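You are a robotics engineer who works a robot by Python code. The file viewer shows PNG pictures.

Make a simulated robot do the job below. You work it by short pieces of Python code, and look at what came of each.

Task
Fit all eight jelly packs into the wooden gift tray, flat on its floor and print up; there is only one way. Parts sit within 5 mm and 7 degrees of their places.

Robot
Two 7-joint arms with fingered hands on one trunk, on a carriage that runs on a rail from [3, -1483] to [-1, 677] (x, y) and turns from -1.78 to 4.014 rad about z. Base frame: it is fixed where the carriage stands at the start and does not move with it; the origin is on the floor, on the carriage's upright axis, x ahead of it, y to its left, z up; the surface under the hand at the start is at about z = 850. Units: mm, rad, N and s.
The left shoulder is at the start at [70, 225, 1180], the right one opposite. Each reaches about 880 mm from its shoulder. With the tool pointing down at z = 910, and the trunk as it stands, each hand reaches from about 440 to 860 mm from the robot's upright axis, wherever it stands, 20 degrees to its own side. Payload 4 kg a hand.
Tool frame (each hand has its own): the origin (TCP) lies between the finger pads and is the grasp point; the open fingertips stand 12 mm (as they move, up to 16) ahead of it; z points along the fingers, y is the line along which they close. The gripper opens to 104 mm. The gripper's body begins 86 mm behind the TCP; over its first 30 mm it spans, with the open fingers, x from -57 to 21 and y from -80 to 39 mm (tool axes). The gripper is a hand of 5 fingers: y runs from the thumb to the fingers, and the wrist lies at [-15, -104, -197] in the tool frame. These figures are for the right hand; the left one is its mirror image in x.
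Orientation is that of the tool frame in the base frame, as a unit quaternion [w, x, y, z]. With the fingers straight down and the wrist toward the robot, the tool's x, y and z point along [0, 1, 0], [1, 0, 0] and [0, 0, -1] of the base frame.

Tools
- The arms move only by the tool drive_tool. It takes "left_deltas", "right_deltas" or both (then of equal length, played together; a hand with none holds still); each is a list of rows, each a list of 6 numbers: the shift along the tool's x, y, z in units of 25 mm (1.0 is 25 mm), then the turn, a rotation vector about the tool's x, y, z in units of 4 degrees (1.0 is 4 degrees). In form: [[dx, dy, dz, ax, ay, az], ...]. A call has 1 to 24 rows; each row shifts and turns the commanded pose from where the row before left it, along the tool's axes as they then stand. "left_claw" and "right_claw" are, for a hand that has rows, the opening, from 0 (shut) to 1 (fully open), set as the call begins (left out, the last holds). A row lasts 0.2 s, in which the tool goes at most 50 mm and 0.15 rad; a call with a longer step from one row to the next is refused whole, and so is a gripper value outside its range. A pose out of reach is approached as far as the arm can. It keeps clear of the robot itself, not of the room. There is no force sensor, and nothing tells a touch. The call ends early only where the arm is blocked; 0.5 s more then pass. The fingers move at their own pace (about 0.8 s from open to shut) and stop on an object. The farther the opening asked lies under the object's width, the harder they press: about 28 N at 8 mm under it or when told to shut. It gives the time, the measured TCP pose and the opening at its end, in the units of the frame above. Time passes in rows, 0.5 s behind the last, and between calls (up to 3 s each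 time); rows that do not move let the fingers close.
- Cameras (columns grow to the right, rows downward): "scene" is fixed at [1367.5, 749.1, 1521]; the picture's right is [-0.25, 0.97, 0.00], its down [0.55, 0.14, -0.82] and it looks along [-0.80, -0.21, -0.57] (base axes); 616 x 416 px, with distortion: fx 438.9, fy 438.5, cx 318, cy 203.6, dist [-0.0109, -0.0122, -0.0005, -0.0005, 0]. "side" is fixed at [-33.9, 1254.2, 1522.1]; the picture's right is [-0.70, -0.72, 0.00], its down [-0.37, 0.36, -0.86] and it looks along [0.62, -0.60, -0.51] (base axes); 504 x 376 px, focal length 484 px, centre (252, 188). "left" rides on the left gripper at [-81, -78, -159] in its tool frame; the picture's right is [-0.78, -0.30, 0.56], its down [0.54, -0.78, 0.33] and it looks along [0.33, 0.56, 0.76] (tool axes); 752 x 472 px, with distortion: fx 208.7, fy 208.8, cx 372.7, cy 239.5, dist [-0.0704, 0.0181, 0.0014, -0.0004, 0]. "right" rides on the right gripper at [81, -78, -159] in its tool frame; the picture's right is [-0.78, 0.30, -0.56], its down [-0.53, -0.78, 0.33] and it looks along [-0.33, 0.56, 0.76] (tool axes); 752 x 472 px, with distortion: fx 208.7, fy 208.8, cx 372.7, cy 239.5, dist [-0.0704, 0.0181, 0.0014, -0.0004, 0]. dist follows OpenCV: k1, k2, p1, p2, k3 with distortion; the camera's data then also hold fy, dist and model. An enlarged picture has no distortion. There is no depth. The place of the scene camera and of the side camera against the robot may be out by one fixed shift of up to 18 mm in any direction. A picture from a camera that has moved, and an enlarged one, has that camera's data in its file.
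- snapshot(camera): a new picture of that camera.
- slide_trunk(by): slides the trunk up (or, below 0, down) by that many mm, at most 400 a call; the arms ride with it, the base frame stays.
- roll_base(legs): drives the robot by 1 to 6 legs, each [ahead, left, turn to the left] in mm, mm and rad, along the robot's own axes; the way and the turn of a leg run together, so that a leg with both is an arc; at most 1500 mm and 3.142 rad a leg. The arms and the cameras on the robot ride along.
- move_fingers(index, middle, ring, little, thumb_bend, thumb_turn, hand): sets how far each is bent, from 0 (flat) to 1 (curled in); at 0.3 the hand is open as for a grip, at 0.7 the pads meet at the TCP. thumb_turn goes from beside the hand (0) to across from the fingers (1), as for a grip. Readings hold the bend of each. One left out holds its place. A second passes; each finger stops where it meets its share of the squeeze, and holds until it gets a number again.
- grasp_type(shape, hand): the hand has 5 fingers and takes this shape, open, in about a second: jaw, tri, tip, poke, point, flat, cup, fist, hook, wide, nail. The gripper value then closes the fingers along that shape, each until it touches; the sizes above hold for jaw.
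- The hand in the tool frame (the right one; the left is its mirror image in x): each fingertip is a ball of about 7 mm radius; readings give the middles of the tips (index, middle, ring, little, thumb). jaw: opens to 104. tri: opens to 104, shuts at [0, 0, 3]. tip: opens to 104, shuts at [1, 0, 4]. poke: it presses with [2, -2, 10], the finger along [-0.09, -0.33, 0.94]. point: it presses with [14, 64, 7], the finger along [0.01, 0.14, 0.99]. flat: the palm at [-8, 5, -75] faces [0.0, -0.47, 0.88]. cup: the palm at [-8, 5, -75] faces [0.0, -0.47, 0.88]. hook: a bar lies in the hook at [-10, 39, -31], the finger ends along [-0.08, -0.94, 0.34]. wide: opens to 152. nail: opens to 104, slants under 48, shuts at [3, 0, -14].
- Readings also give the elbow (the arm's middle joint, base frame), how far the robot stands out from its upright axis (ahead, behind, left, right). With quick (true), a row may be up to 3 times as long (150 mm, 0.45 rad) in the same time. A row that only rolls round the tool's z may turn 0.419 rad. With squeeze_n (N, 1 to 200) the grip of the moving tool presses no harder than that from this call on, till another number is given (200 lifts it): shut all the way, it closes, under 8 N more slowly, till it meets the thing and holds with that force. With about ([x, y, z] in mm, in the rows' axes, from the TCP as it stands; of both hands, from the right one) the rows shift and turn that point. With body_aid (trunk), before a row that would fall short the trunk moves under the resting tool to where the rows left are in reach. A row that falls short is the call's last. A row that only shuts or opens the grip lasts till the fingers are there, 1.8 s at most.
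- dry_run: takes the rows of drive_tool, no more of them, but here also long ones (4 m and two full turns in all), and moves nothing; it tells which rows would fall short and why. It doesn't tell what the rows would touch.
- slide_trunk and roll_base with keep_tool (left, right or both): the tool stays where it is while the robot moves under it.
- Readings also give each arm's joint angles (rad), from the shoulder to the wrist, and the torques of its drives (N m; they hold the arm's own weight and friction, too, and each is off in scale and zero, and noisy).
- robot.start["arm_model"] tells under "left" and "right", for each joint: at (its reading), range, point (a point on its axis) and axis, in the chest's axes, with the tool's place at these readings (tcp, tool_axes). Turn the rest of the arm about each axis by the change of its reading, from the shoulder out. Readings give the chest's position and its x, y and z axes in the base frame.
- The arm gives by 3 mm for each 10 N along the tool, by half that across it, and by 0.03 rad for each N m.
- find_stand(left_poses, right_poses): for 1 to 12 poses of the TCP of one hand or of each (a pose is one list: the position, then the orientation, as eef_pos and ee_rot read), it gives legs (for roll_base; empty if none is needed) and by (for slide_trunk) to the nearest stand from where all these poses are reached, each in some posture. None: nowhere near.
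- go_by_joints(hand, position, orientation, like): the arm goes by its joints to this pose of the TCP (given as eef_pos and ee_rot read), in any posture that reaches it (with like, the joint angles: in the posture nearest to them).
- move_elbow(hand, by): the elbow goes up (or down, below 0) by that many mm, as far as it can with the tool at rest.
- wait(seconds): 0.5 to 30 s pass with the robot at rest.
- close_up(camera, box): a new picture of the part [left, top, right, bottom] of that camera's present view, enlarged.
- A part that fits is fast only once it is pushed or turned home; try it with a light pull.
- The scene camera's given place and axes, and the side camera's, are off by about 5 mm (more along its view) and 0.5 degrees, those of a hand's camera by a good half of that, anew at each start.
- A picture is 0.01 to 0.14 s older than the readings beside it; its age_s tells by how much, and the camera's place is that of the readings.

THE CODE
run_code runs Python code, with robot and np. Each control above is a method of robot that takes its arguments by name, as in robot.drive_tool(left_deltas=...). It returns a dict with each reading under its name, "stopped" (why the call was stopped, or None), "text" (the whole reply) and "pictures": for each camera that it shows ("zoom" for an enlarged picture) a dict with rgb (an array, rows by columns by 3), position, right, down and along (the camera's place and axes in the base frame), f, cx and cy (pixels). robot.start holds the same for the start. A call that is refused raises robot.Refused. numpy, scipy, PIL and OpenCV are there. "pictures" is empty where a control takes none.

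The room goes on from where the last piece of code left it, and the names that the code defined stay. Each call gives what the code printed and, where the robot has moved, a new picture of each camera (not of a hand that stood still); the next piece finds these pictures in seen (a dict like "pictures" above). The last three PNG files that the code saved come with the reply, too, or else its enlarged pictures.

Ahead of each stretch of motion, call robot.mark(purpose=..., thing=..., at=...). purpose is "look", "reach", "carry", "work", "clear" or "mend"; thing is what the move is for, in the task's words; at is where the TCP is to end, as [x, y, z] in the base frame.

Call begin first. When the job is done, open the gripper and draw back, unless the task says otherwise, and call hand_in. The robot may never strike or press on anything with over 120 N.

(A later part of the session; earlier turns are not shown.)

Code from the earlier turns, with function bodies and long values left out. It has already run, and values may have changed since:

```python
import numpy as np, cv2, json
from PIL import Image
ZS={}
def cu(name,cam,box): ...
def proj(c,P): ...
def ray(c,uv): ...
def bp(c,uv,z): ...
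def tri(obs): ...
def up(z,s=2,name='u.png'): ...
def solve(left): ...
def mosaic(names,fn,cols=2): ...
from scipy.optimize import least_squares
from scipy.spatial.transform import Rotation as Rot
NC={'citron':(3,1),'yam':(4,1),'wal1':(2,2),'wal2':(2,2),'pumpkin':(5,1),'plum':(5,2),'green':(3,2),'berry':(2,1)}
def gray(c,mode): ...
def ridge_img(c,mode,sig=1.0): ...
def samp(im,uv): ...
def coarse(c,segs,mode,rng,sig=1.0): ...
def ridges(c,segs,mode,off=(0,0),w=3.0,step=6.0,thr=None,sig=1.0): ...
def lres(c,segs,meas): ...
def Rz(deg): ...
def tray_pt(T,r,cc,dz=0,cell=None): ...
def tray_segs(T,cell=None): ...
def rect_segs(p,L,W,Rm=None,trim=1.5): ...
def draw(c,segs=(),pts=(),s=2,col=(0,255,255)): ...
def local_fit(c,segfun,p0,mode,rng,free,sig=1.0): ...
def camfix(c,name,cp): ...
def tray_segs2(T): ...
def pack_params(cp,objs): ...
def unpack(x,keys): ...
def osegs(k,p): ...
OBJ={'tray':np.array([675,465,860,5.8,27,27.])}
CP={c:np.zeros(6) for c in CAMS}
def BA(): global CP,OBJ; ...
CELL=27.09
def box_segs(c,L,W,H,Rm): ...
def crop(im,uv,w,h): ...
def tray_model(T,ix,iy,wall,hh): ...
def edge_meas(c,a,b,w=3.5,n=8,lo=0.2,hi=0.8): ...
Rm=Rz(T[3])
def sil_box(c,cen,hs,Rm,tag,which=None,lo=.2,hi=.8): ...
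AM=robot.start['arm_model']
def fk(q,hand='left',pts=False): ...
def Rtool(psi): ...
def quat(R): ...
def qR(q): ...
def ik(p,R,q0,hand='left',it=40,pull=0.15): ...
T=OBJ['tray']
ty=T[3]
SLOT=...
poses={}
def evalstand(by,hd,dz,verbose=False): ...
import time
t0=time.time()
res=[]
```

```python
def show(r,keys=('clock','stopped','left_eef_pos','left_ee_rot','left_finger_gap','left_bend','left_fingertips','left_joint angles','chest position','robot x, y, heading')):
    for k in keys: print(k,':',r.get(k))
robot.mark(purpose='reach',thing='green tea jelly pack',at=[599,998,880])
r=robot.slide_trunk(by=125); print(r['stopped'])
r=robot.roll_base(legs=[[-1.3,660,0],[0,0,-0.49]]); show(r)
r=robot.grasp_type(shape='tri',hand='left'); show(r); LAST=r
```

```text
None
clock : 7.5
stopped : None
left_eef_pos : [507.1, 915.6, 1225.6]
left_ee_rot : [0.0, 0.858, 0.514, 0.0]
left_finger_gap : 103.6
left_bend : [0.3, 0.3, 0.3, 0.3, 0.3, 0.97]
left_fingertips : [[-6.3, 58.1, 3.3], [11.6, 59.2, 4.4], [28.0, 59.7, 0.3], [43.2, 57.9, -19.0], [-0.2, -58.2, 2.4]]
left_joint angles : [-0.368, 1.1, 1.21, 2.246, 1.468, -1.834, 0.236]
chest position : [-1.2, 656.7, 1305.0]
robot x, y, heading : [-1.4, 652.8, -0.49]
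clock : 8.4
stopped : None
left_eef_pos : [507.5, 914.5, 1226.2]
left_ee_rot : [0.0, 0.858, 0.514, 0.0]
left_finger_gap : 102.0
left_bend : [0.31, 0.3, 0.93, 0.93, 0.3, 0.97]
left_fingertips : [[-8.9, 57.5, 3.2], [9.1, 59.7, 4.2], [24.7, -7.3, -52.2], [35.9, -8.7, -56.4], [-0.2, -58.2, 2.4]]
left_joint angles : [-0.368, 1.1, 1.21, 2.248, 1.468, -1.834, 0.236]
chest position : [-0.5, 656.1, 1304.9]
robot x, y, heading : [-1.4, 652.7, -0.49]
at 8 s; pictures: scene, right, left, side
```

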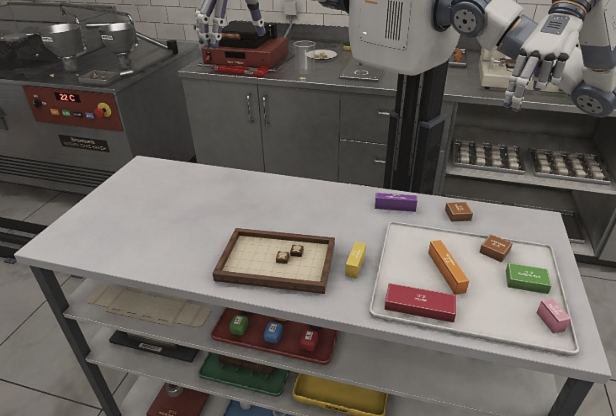

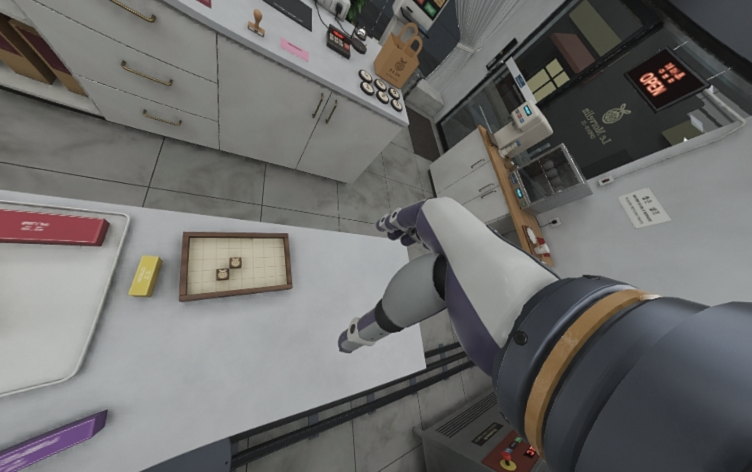

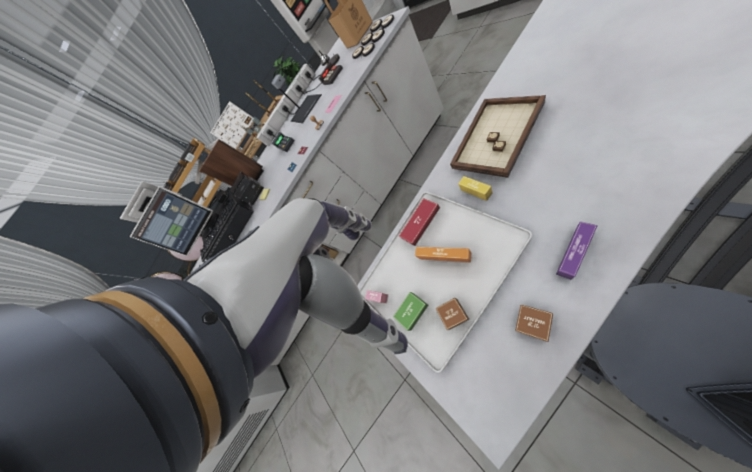

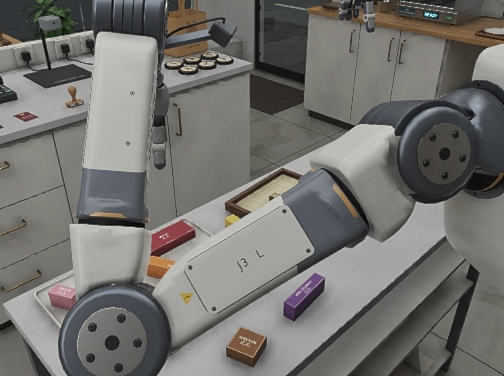

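```python
def zoom_at(cam,P,rad,name=None,minw=None):
    # enlarged picture round the base point P with radius rad mm
    c=CUR[cam]; P=np.array(P,float)
    pts=P+rad*np.array([[1,0,0],[-1,0,0],[0,1,0],[0,-1,0],[.7,.7,0],[-.7,.7,0],[.7,-.7,0],[-.7,-.7,0]])
    uv=proj(camfix(c,cam,CP),pts); H,W=c['rgb'].shape[:2]
    lo=uv.min(0);hi=uv.max(0);ce=(lo+hi)/2;sz=np.maximum(hi-lo,[W/6,H/6])
    box=[max(0,ce[0]-sz[0]/2),max(0,ce[1]-sz[1]/2),min(W,ce[0]+sz[0]/2),min(H,ce[1]+sz[1]/2)]
    z=robot.close_up(camera=cam,box=[int(round(b)) for b in box])['pictures']['zoom']
    if name: ZS[name]=z
    return z
CUR=dict(seen)
def collect(z,cam,k,rng=25):
    c=camfix(z,cam,CP); p=OBJ[k]
    if k=='tray': return local_fit(c,tray_segs2,p,'grid',rng,[0,1,2,3],sig=1.3)
    return local_fit(c,lambda p:rect_segs(p,p[4],p[5]),p,'white',rng,[0,1,2,3])
V1=[]
for k in ['tray','plum','wal1','wal2','green','yam','pumpkin','citron']:
    z=zoom_at('left',OBJ[k][:3],135 if k=='tray' else OBJ[k][4]/2+20,k+'_L1')
    p,m,s=collect(z,'left',k); print(k,p[:4]-OBJ[k][:4],len(m),round(s,2)); V1.append((z,k,m))
def locate(V,cam):
    def f(x):
        d=x*[1,1,1,1e-3,1e-3,1e-3]
        return np.concatenate([lres(camfix(z,cam,{cam:d}),osegs(k,OBJ[k]),m) for z,k,m in V]+[x*0.002])
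    s=least_squares(f,np.zeros(6),loss='cauchy',f_scale=.3)
    return s.x*[1,1,1,1e-3,1e-3,1e-3],np.std(s.fun)
d,s=locate(V1,'left'); print(d[:3],np.degrees(d[3:]).round(2).tolist(),s)
print('dpos world',camfix(V1[0][0],'left',{'left':d})['position']-V1[0][0]['position'])
z=zoom_at('right',OBJ['tray'][:3],135,'tray_R1'); p,m,s=collect(z,'right','tray'); print(p[:4]-OBJ['tray'][:4],len(m),s)
mosaic([v[0]['rgb'] for v in V1[:3]]+[z['rgb']],'m1.png')
```

```text
tray [2.4 1.7 0.1 0. ] 231 0.19
plum [ 2.   1.4  1.  -0. ] 56 0.04
wal1 [2.3 1.1 0.4 0. ] 28 0.04
wal2 [2.2 1.1 1.  0. ] 28 0.03
green [2.  1.1 1.5 0. ] 38 0.02
yam [ 2.3  1.  -0.1  0. ] 38 0.04
pumpkin [ 2.1  1.3  0.9 -0. ] 47 0.06
citron [ 2.4  1.2  0.4 -0. ] 28 0.04
[ 1.3  1.8 -0.3] [-0.09, 0.3, -0.14] 0.21556564019758206
dpos world [-1.8  0.8 -1.1]
[ 1.3 -2.2  0.2 -0. ] 244 0.1931759257734286
at 8 s; pictures: m1.png
```

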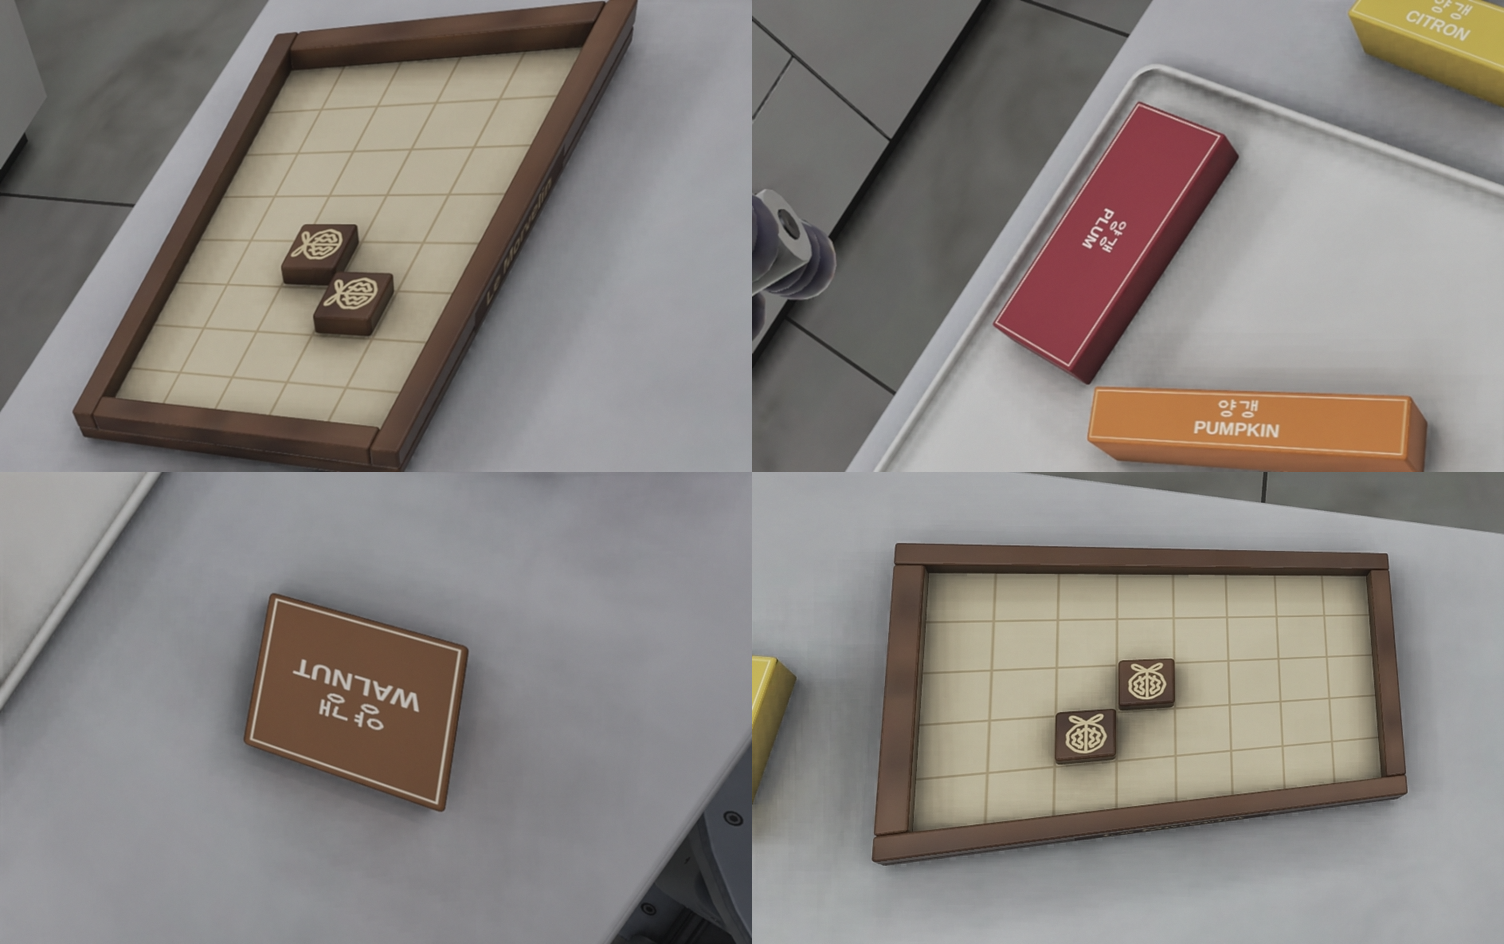

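```python
CMD={'p':np.array(LAST['left_eef_pos'],float),'R':Rtool(-28.12)}
def rows_for(ps,Rs):
    p=CMD['p'].copy();R=CMD['R'].copy();rows=[]
    for q,S in zip(ps,Rs):
        rows.append([*map(float,R.T@(q-p)/25),*map(float,np.degrees(Rot.from_matrix(R.T@S).as_rotvec())/4)]);p=q;R=S
    return rows
def plan(way,R1=None,v=42,w=0.13,acc=14,rot_span=(0,1),vend=None,blend=0.5):
    # way: via points (corners are rounded) ending at the goal; returns poses per row
    P=[CMD['p']]+[np.array(x,float) for x in way]; pts=[P[0]]
    for i in range(1,len(P)-1):
        a=P[i]+(P[i-1]-P[i])*(blend if i>1 else 0.7); b=P[i]+(P[i+1]-P[i])*(blend if i<len(P)-2 else 0.7)
        for t in np.linspace(0,1,30): pts.append((1-t)**2*a+2*t*(1-t)*P[i]+t*t*b)
    pts.append(P[-1]); pts=np.array(pts); s=np.r_[0,np.cumsum(np.linalg.norm(np.diff(pts,axis=0),axis=1))]; L=max(s[-1],1e-6)
    R0=CMD['R']; R1=R0 if R1 is None else R1; rv=Rot.from_matrix(R0.T@R1).as_rotvec(); ang=np.linalg.norm(rv)
    if ang>1e-4: v=min(v,w*L*(rot_span[1]-rot_span[0])/ang)
    vend=vend or acc/2
    for n in range(1,80):
        i=np.arange(n); st=np.minimum(v,np.minimum(acc*(i+.6),vend+acc*0.7*(n-1-i)))
        if st.sum()>=L: break
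    u=np.cumsum(st)/st.sum()
    ps=np.stack([np.interp(u*L,s,pts[:,k]) for k in range(3)],1)
    f=np.clip((u-rot_span[0])/(rot_span[1]-rot_span[0]),0,1)
    return list(ps),[R0@Rot.from_rotvec(rv*x).as_matrix() for x in f]
def run(ps,Rs,claw=None,**kw):
    global LAST,CUR
    assert len(ps)<=24,len(ps)
    rows=rows_for(ps,Rs)
    if claw is not None: kw['left_claw']=float(claw)
    r=robot.drive_tool(left_deltas=rows,**kw); LAST=r
    CMD['p']=np.array(ps[-1]);CMD['R']=Rs[-1]
    CUR.update(r['pictures'])
    Rm=qR(r['left_ee_rot'])
    print('t',r['clock'],'stop',r['stopped'],'rows',len(rows),'pos',r['left_eef_pos'],'err',np.array(r['left_eef_pos'])-CMD['p'],'rot err',np.degrees(Rot.from_matrix(Rm@CMD['R'].T).as_rotvec()).round(2).tolist(),'gap',r['left_finger_gap'])
    print('   tips',[r['left_fingertips'][i] for i in(0,1,4)],'q',r['left_joint angles'],'chest',r['chest position'])
    return r
def dry(ps,Rs):
    t=robot.dry_run(left_deltas=rows_for(ps,Rs))['text']; print(t); return t
g=OBJ['green']
ps,Rs=plan([[g[0],g[1],990],[g[0],g[1],905]],Rtool(g[3]-90),rot_span=(0,.85))
dry(ps,Rs); print(len(ps))
```

```text
every row is in reach
left fingertips at the last pose, as now bent (base frame): [[657.0, 990.0, 902.0], [658.0, 1008.0, 901.0], [592.0, 1024.0, 957.0], [590.0, 1035.0, 962.0], [540.0, 998.0, 903.0]]
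12
at 8 s; pictures: scene, side
```

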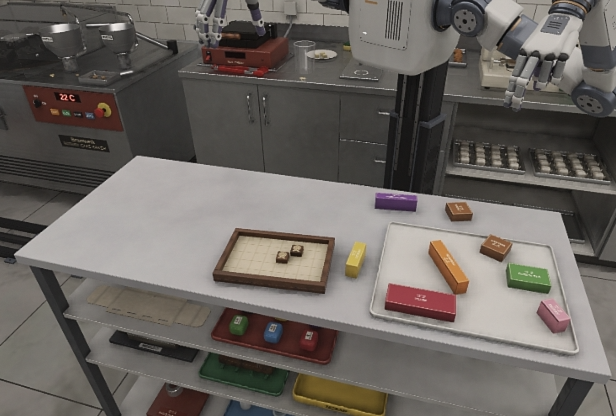

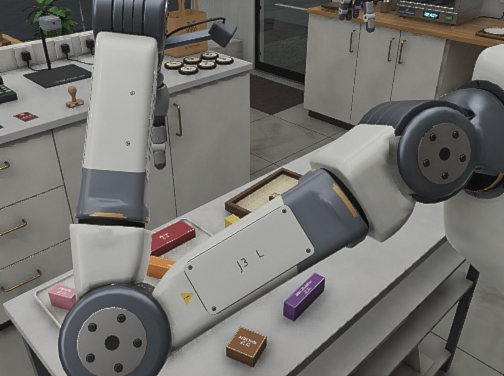

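```python
r=run(ps,Rs,claw=0.64)
def tips_world(r):
    return np.array(r['left_eef_pos'])+np.array(r['left_fingertips'])@qR(r['left_ee_rot']).T
def draw_tips(z,cam,r,s=2,segs=()):
    c=camfix(z,cam,CP); im=draw(c,segs,s=s)
    for P in tips_world(r)[[0,1,4]]:
        uv=proj(c,P)[0]; rad=7*c['f']/np.linalg.norm(P-c['position'])
        cv2.circle(im,tuple(int(x) for x in np.round((uv*s-.5)*16)),int(rad*s*16),(0,255,0),1,cv2.LINE_AA,4)
    return im
P=np.array(r['left_eef_pos'])
zs={cam:zoom_at(cam,P-[0,0,10],60) for cam in('scene','side','left')}
p,m,s=collect(zs['left'],'left','green'); print(p[:4]-OBJ['green'][:4],len(m),s)
for i,cam in enumerate(zs): Image.fromarray(draw_tips(zs[cam],cam,r)).save(f'm{i}.png')
```

```text
t 11.2 stop None rows 12 pos [599.0, 998.1, 904.4] err [-0.4  0.  -0.6] rot err [-0.08, 0.08, -0.05] gap 65.8
   tips [[-9.1, 39.9, 3.5], [8.7, 39.6, 3.5], [0.8, -41.2, 2.7]] q [-0.485, 0.691, 0.621, 1.84, 0.679, -1.075, 0.253] chest [-0.3, 656.2, 1305.1]
[ 0.6  0.   1.2 -0. ] 16 0.11281616946516779
at 11 s; pictures: scene, left, side, m0.png, m1.png, m2.png
```

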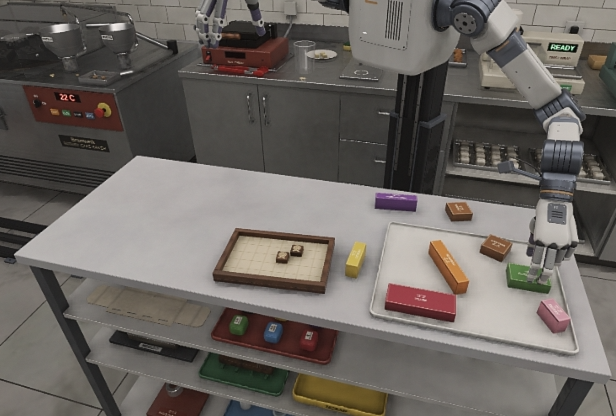

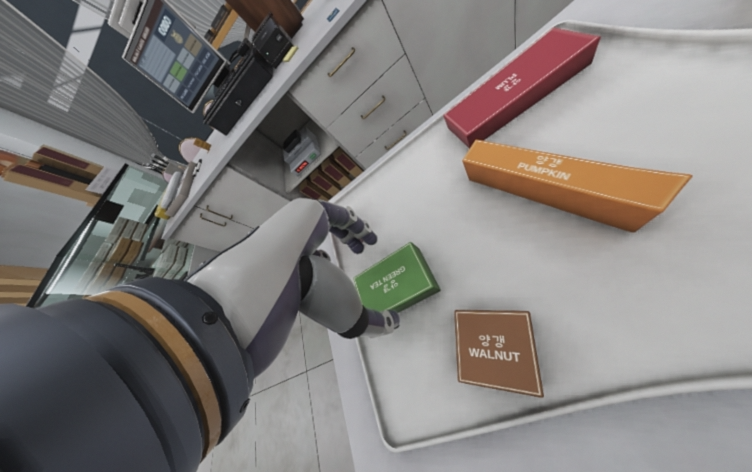

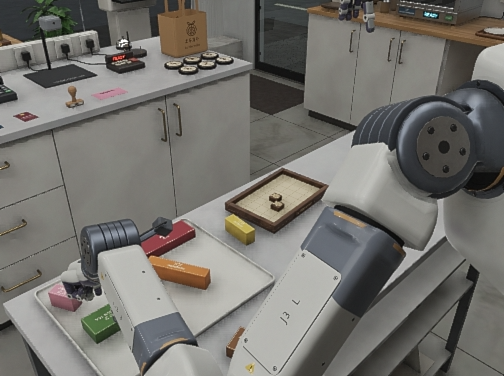

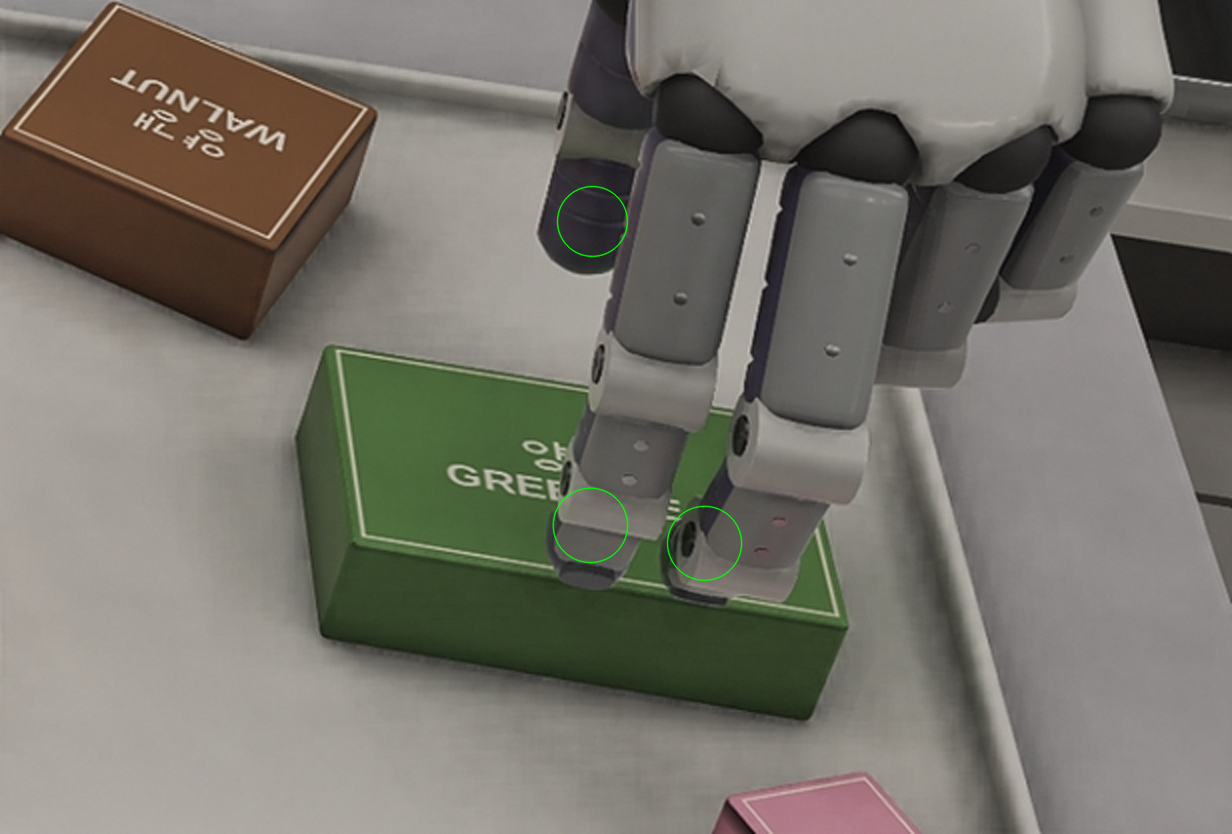

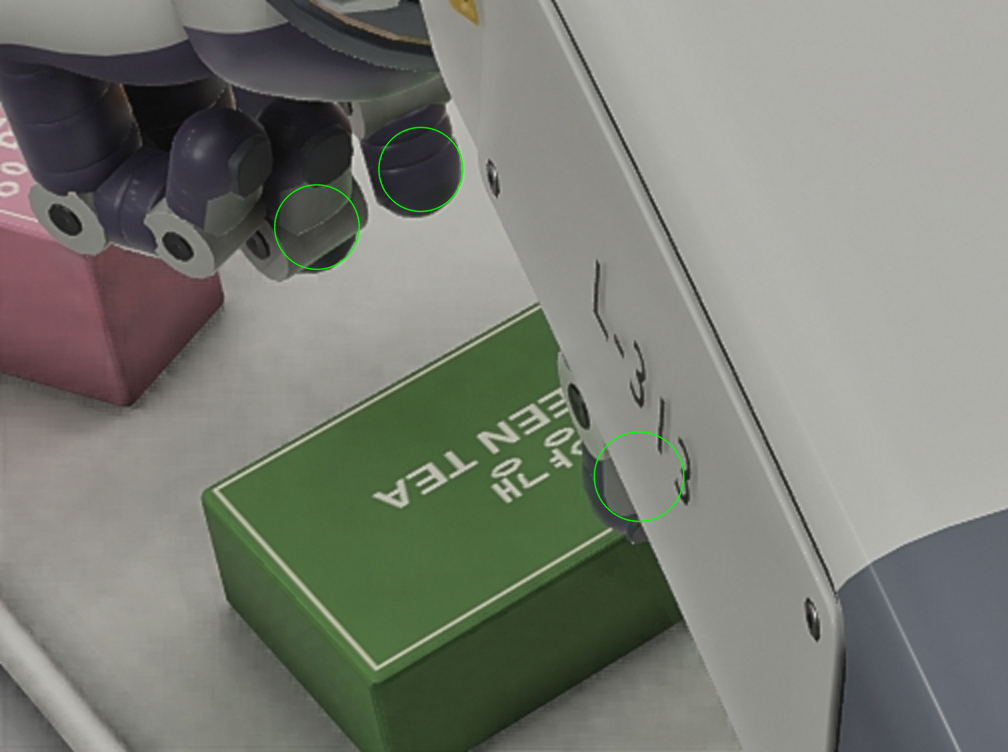

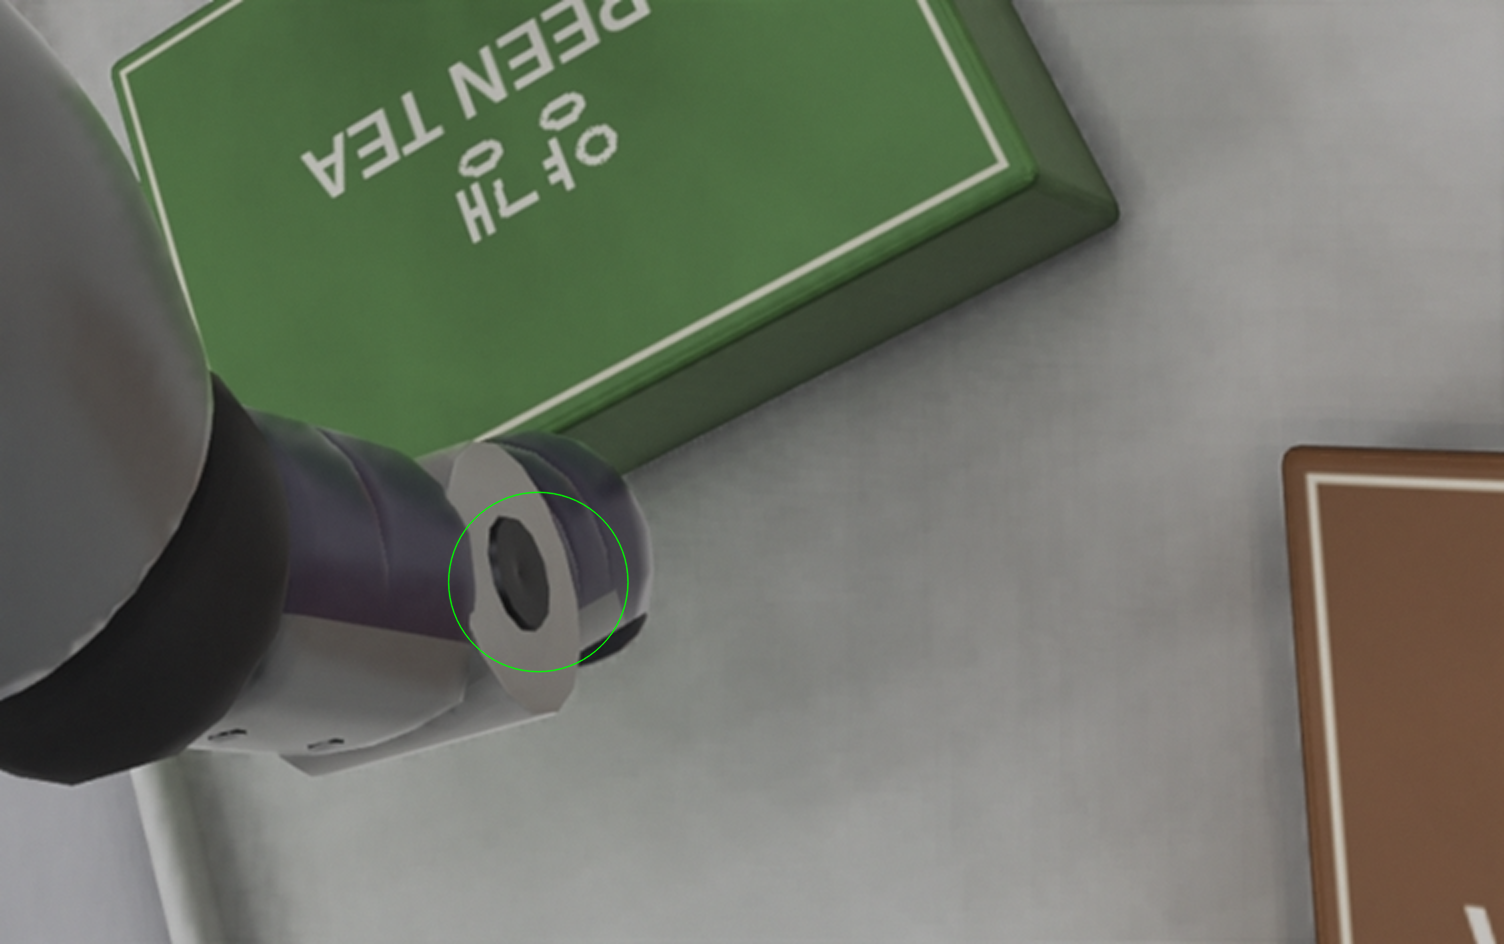

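```python
def grip(sq=12):
    return run([CMD['p']],[CMD['R']],claw=0,squeeze_n=sq)
ps,Rs=plan([[600.4,998.1,876.8]],v=12,acc=8)
r=run(ps,Rs)
r=grip(12)
P=np.array(r['left_eef_pos'])
zs={cam:zoom_at(cam,P-[0,0,10],60) for cam in('scene','side')}
zs['left']=zoom_at('left',P-[0,0,10],75)
for i,cam in enumerate(zs): Image.fromarray(draw_tips(zs[cam],cam,r)).save(f'm{i}.png')
for cam in zs:
    p,m,s=collect(zs[cam],cam,'green'); print(cam,p[:4]-OBJ['green'][:4],len(m),s)
```

```text
t 12.5 stop None rows 4 pos [600.4, 997.9, 877.4] err [ 0.  -0.2  0.6] rot err [-0.08, 0.08, -0.05] gap 65.8
   tips [[-9.1, 39.9, 3.5], [8.7, 39.6, 3.5], [0.8, -41.2, 2.7]] q [-0.464, 0.667, 0.572, 1.78, 0.649, -1.012, 0.234] chest [-0.4, 656.3, 1305.1]
t 13.9 stop None rows 1 pos [600.3, 997.9, 877.4] err [-0.1 -0.2  0.6] rot err [-0.08, 0.08, 0.03] gap 48.4
   tips [[-9.3, 28.2, 3.9], [9.2, 29.0, 3.7], [0.2, -35.9, 3.7]] q [-0.464, 0.667, 0.572, 1.782, 0.649, -1.012, 0.236] chest [-0.4, 656.2, 1305.1]
scene [-0.8 -0.   0.1 -0.6] 20 0.02628547506138084
side [-0.9 -0.  -0.1 -0.5] 20 0.010999285164764932
left [-0.2 -0.4 -0.2 -0.5] 8 0.01126472782076842
at 14 s; pictures: scene, left, side, m0.png, m1.png, m2.png
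```

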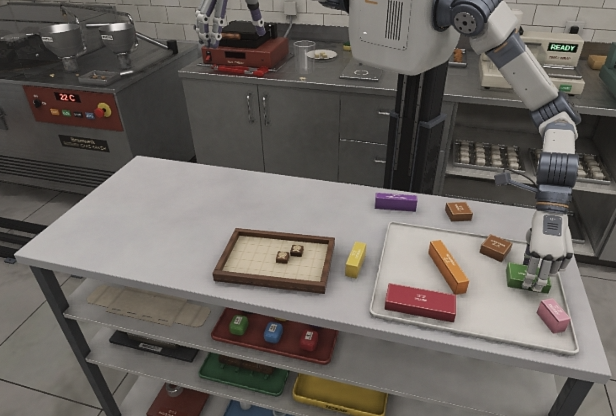

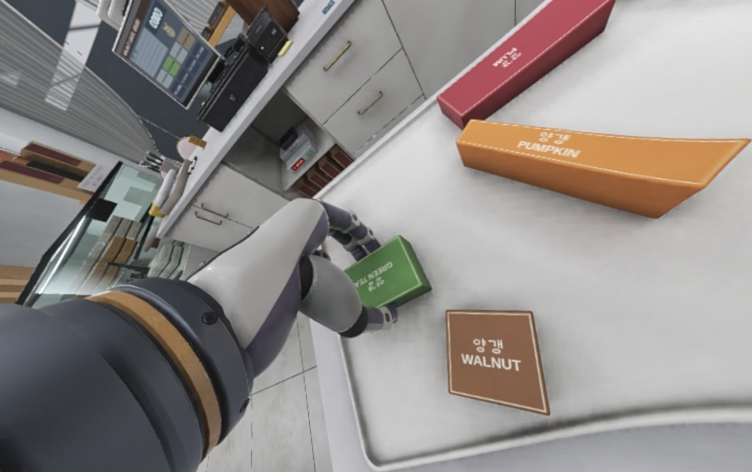

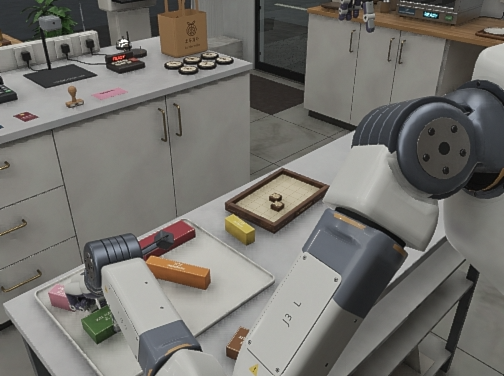

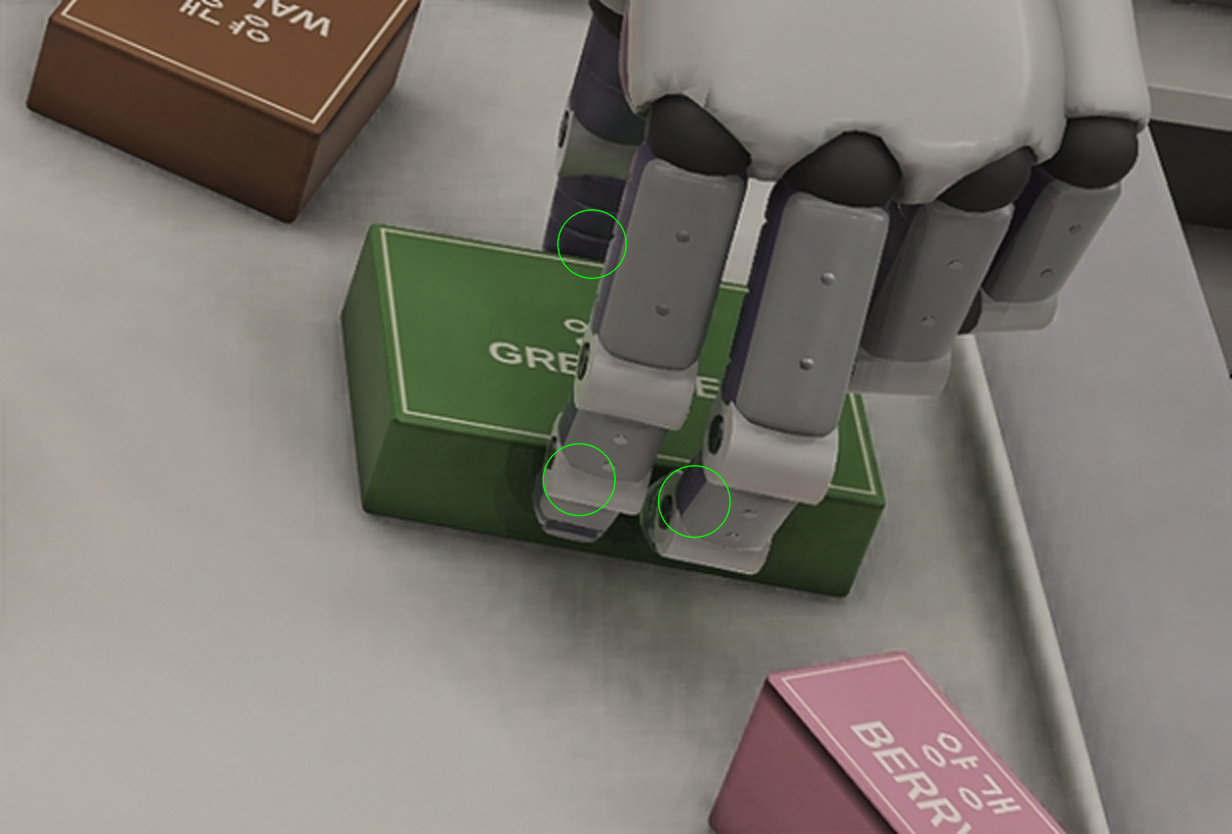

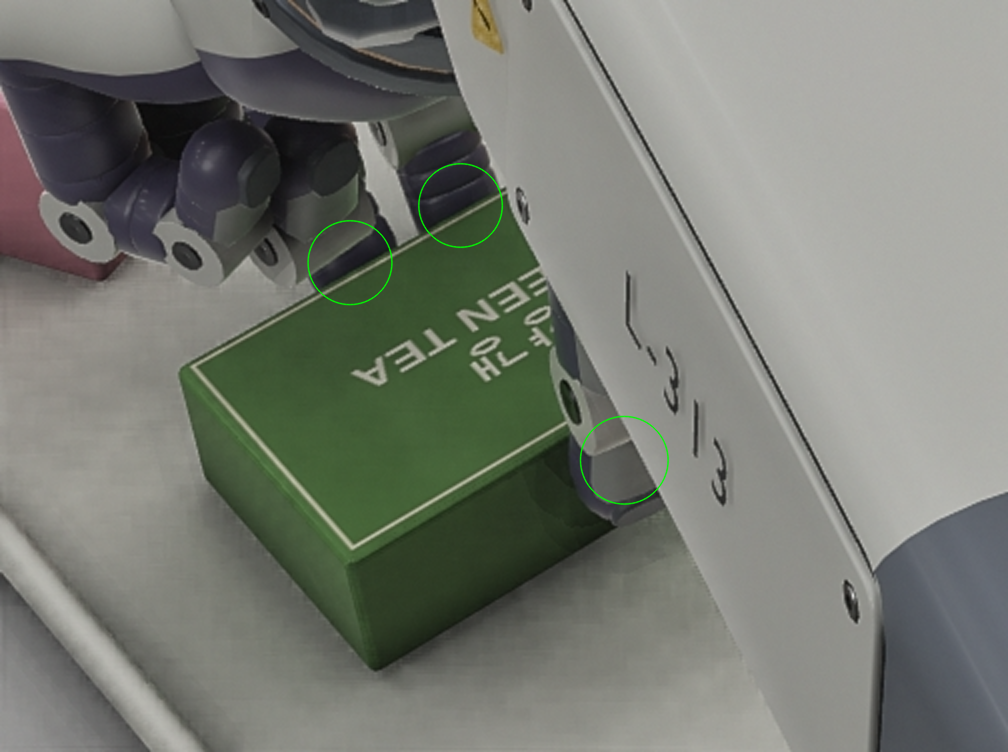

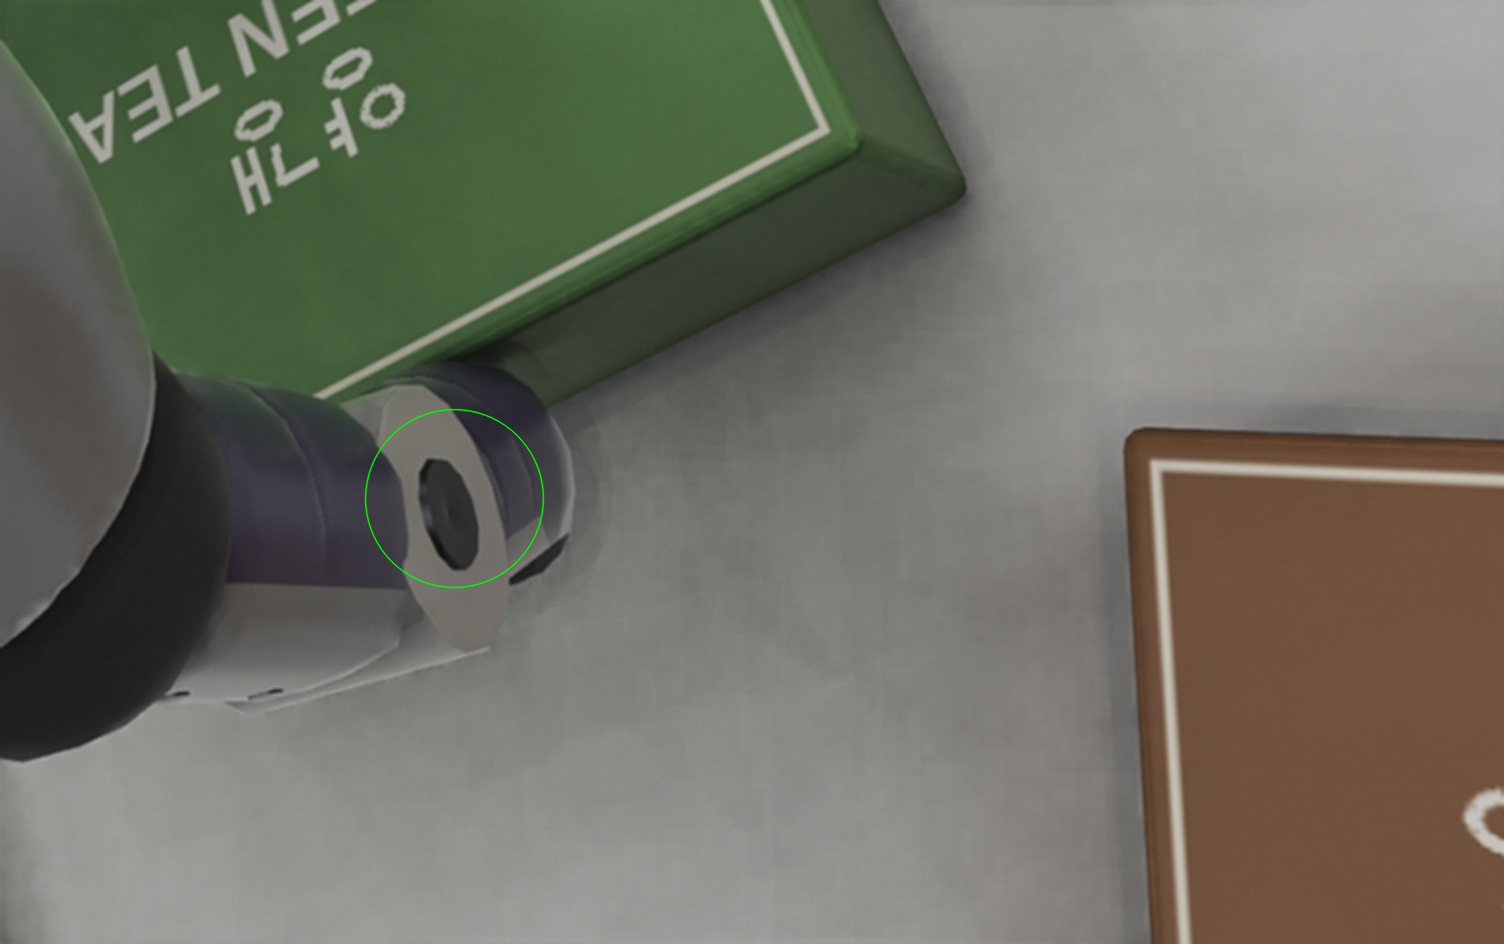

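```python
_c=robot.start['pictures']['left']; _R=qR(robot.start['left_ee_rot'])
MNT={k:_R.T@np.array(_c[k]) for k in('right','down','along')}; MNT['position']=_R.T@(np.array(_c['position'])-robot.start['left_eef_pos'])
def cur_cam(cam):
    if cam!='left': return CUR[cam]
    c=dict(_c); R=qR(LAST['left_ee_rot'])
    for k in('right','down','along'): c[k]=R@MNT[k]
    c['position']=np.array(LAST['left_eef_pos'])+R@MNT['position']; return c
def zoom_pts(cam,pts,margin=4):
    c=cur_cam(cam); uv=proj(camfix(c,cam,CP),pts); H,W=c['rgb'].shape[:2]
    lo=uv.min(0)-margin;hi=uv.max(0)+margin;ce=(lo+hi)/2;sz=np.maximum(hi-lo,[W/6,H/6])
    box=[max(0,ce[0]-sz[0]/2),max(0,ce[1]-sz[1]/2),min(W,ce[0]+sz[0]/2),min(H,ce[1]+sz[1]/2)]
    return robot.close_up(camera=cam,box=[int(round(b)) for b in box])['pictures']['zoom']
def zoom_at(cam,P,rad):
    return zoom_pts(cam,np.array(P)+rad*np.array([[1,0,0],[-1,0,0],[0,1,0],[0,-1,0],[.7,.7,0],[-.7,.7,0],[.7,-.7,0],[-.7,-.7,0]]),0)
GAP=1.2
def dims(k): return NC[k][0]*CELL-GAP,NC[k][1]*CELL-GAP,(24.2 if NC[k][1]==2 else 36.2)
def Rp(p): return Rot.from_rotvec(np.radians([p[4],p[5],0])).as_matrix()@Rz(p[3])
WH={k:OBJ[k][4:6].copy() for k in NC}
def psegs(k,p): return rect_segs(p,*WH[k],Rp(p))
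def pbox(k,p): return box_segs(p,*dims(k),Rp(p))
POSE={k:np.r_[OBJ[k][:4],0,0] for k in NC}
HOLD={}
def set_hold(k,p): HOLD.update(k=k,p=CMD['R'].T@(p[:3]-CMD['p']),R=CMD['R'].T@Rp(p))
def held_pose():
    R=CMD['R']@HOLD['R']; yaw=np.degrees(np.arctan2(R[1,0],R[0,0])); rv=np.degrees(Rot.from_matrix(R@Rz(yaw).T).as_rotvec())
    return np.r_[CMD['p']+CMD['R']@HOLD['p'],yaw,rv[0],rv[1]]
def cmd_for(p):
    R=Rp(p)@HOLD['R'].T; return p[:3]-R@HOLD['p'],R
WHERE={'green':'green','plum':'plum','berry':'berry','yam':'yam','pumpkin':'pumpkin','citron':'citron','wal2':'V','wal1':'W'}
YAW={k:90 for k in NC}; YAW['citron']=0
def slot_pose(k,dr=0,dc=0,lift=0,dyaw=0):
    T=OBJ['tray']; r,q=SLOT[WHERE[k]]
    return np.r_[tray_pt(T,r+dr/CELL,q+dc/CELL,dims(k)[2]-0.2+lift),T[3]+YAW[k]+dyaw,0,0]
def rel(k,p):
    s=slot_pose(k); T=OBJ['tray']; d=Rz(T[3]).T@(p[:3]-s[:3])
    bot=p[:3]-Rp(p)@[0,0,dims(k)[2]]; db=Rz(T[3]).T@(bot-s[:3])
    return 'dr %.2f dc %.2f lift %.2f dyaw %.2f tilt %.2f %.2f | bottom dr %.2f dc %.2f'%(*d,(p[3]-s[3]+180)%360-180,p[4],p[5],db[0],db[1])
def carry_path(goal,Rg,zc=945,**kw):
    a=CMD['p']; d=np.r_[goal[:2]-a[:2],0]; L=np.linalg.norm(d); u=d/L; e=min(90,L/2.05)
    A=np.r_[a[:2],zc];B=np.r_[goal[:2],zc]
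    return plan([A,A+u*e,B-u*e,B,goal],Rg,rot_span=(0.1,0.88),**kw)
set_hold('green',POSE['green']+[-0.85,0,0,-0.55,0,0])
goal,Rg=cmd_for(slot_pose('green',1.5,1.5,18.5))
ps,Rs=carry_path(goal,Rg,zc=950,acc=12)
print(np.array(ps)); 
t=robot.dry_run(left_deltas=rows_for(ps,Rs))['text']; print(t)
if t.startswith('every row'):
    robot.mark(purpose='carry',thing='green tea jelly pack',at=[float(x) for x in cmd_for(slot_pose('green'))[0]])
    r=run(ps,Rs)
```

```text
[[600.4 998.1 883.7]
 [600.4 998.  902.3]
 [600.9 991.1 931.3]
 [603.2 957.2 949.9]
 [606.  916.8 950. ]
 [608.8 876.3 950. ]
 [611.6 835.9 950. ]
 [614.4 795.5 950. ]
 [617.2 755.  950. ]
 [620.  714.6 950. ]
 [622.7 674.1 950. ]
 [625.5 633.7 950. ]
 [628.3 593.3 950. ]
 [631.1 552.8 950. ]
 [633.9 512.4 950. ]
 [636.7 472.  950. ]
 [639.3 433.8 949.9]
 [641.3 405.4 941.7]
 [642.  394.7 923.2]
 [642.  394.3 909.3]
 [642.  394.3 903.5]]
every row is in reach
left fingertips at the last pose, as now bent (base frame): [[672.0, 389.0, 899.0], [670.0, 407.0, 899.0], [632.0, 419.0, 959.0], [630.0, 431.0, 965.0], [606.0, 391.0, 900.0]]
t 18.7 stop None rows 21 pos [641.5, 393.8, 903.1] err [-0.5 -0.5 -0.4] rot err [-0.07, -0.25, 0.16] gap 45.3
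   tips [[-8.5, 27.6, 3.1], [8.0, 27.5, 4.2], [0.1, -34.7, 2.5]] q [0.819, -0.03, -0.726, 0.998, -0.117, -1.44, 1.227] chest [-0.2, 656.1, 1305.0]
at 19 s; pictures: scene, left, side
```

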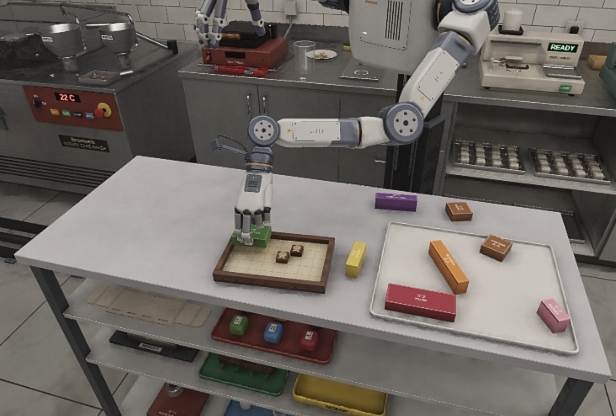

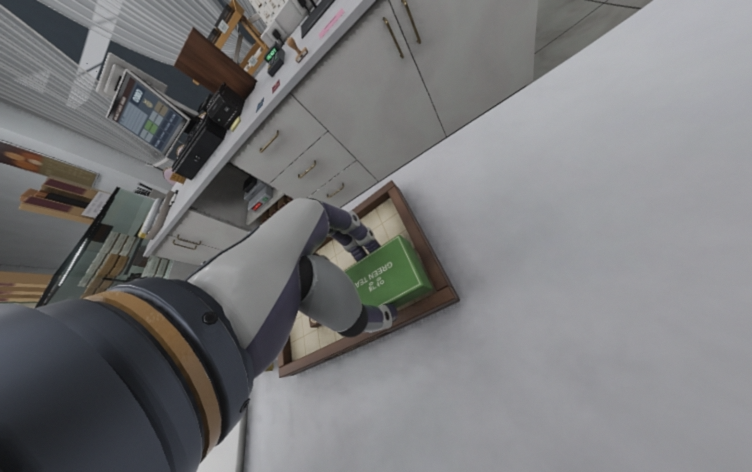

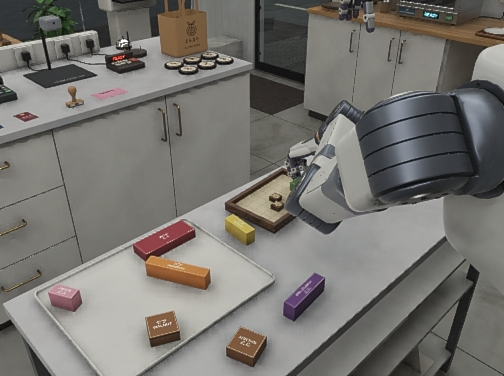

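```python
def pxmm(c,P): return c['f']/((np.array(P)-c['position'])@c['along'])
def tray_corners():
    T=OBJ['tray']; return np.array([tray_pt(T,r,q,h) for r in(-.3,5.3) for q in(-.3,8.3) for h in (0,25)])
def fit6(views,k,p0,prior=(.02,.02,.05,.02,.1,.1)):
    def f(x): return np.concatenate([lres(c,psegs(k,x),m)/max(0.5,pxmm(c,x[:3])/4) for c,m in views]+[(x-p0)*prior])
    return least_squares(f,p0,loss='cauchy',f_scale=.25).x
def pack_meas(c,k,p,rng_mm=4):
    s=pxmm(c,p[:3]); sig=max(1,s*(0.33 if NC[k][1]==2 else 0.22))
    off,_=coarse(c,psegs(k,p),'white',int(min(30,rng_mm*s)),sig) if rng_mm else ((0,0),0)
    return ridges(c,psegs(k,p),'white',off,w=max(3,s*(1.3 if rng_mm else 0.6)),step=3.5,sig=sig,thr=14)
def cam_from_tray(z,cam,rng_mm=5,extra=()):
    T=OBJ['tray']; d=CPL.get(cam,CP[cam]).copy(); d0=d.copy()
    c=camfix(z,cam,{cam:d}); s=pxmm(c,T[:3]); sig=max(1.3,s*.4)
    off,_=coarse(c,tray_segs2(T),'grid',int(min(30,rng_mm*s)),sig)
    sc=np.array([1,1,1,1e-3,1e-3,1e-3])
    for w in (max(4,1.5*s),max(3,s*.8),max(2.5,s*.6)):
        m=ridges(c,tray_segs2(T),'grid',off,w,step=4,sig=sig); off=(0,0)
        m=[a for a in m if floor_ok(z,a[1],s)]
        x=least_squares(lambda x:np.r_[lres(camfix(z,cam,{cam:x*sc}),tray_segs2(T),m),(x-d0/sc)*[.1,.1,.1,.05,.05,.05]],d/sc,loss='cauchy',f_scale=.4).x
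        d=x*sc; c=camfix(z,cam,{cam:d})
    rs=lres(c,tray_segs2(T),m)
    return d,[a for a,b in zip(m,rs) if abs(b)<1]
def floor_ok(z,uv,s):
    r=int(max(3,1.3*s)); u,v=int(uv[0]),int(uv[1]); P=z['rgb'][max(0,v-r):v+r+1,max(0,u-r):u+r+1].reshape(-1,3).astype(float)
    return ((P[:,1]>60)&(P[:,1]-P[:,2]>6)&(np.abs(P[:,0]-P[:,1]-8)<16)).mean()>0.93
CPL={}
def measure(k,p0,cams=('scene','right','left'),rng=4,save=True):
    views=[];names=[];tm=[]
    for cam in cams:
        pts=np.array([a for s in pbox(k,p0) for a in s])
        if cam=='right':
            z=zoom_pts(cam,tray_corners()); d,m=cam_from_tray(z,cam); CPL[cam]=d; c=camfix(z,cam,{cam:d})
        elif cam=='left':
            T=OBJ['tray']; ex=np.array([p0[:3]+Rz(T[3])@[a,b,-40] for a in(-65,65) for b in(-75,75)])
            z=zoom_pts(cam,np.r_[pts,ex]); d,m=cam_from_tray(z,cam); c=camfix(z,cam,{cam:d})
        else:
            z=zoom_pts(cam,pts); c=camfix(z,cam,CP); m=[]
        if cam in('left','right'): print('  ',cam,'tray pts',len(m),'corr',d[:3],np.degrees(d[3:]).round(2).tolist())
        views.append([c,pack_meas(c,k,p0,rng)]); tm.append(m)
    p=fit6(views,k,p0)
    for it in range(2):
        for v in views: v[1]=pack_meas(v[0],k,p,0)
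        p=fit6(views,k,p)
    ims=[]
    for cam,(c,m),t in zip(cams,views,tm):
        rs=lres(c,psegs(k,p),m)/pxmm(c,p[:3])
        print('  ',cam,'n',len(m),[sum(a[0]==i for a in m) for i in range(4)],'med res mm',round(float(np.median(np.abs(rs))),3) if len(m) else None)
        ims.append(draw(c,pbox(k,p),[a[1] for a in m+t],s=1))
    if save: mosaic(ims,'m1.png')
    print(k,np.round(p,2).tolist(),'\n   ',rel(k,p))
    global VIEWS; VIEWS=views
    return p
CUR['right']=robot.snapshot(camera='right')['pictures']['right']
print('expected',rel('green',held_pose()))
p=measure('green',held_pose(),cams=('scene','right','left','side'))
```

```text
expected dr 1.50 dc 1.50 lift 18.50 dyaw 0.00 tilt 0.00 0.00 | bottom dr 1.50 dc 1.50
   right tray pts 230 corr [-1.4 -1.6 -1.4] [-0.58, -0.33, 0.0]
   left tray pts 75 corr [ 0.2  0.6 -0.2] [-0.3, 0.22, -0.0]
   scene n 34 [11, 6, 4, 13] med res mm 0.08
   right n 2 [0, 0, 0, 2] med res mm 0.112
   left n 42 [18, 11, 13, 0] med res mm 0.04
   side n 15 [12, 0, 0, 3] med res mm 0.019
green [639.86, 393.34, 902.0, 96.22, -0.47, -0.38] 
    dr 1.11 dc 0.77 lift 16.84 dyaw 0.44 tilt -0.47 -0.38 | bottom dr 1.25 dc 0.55
at 19 s; pictures: m1.png
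```

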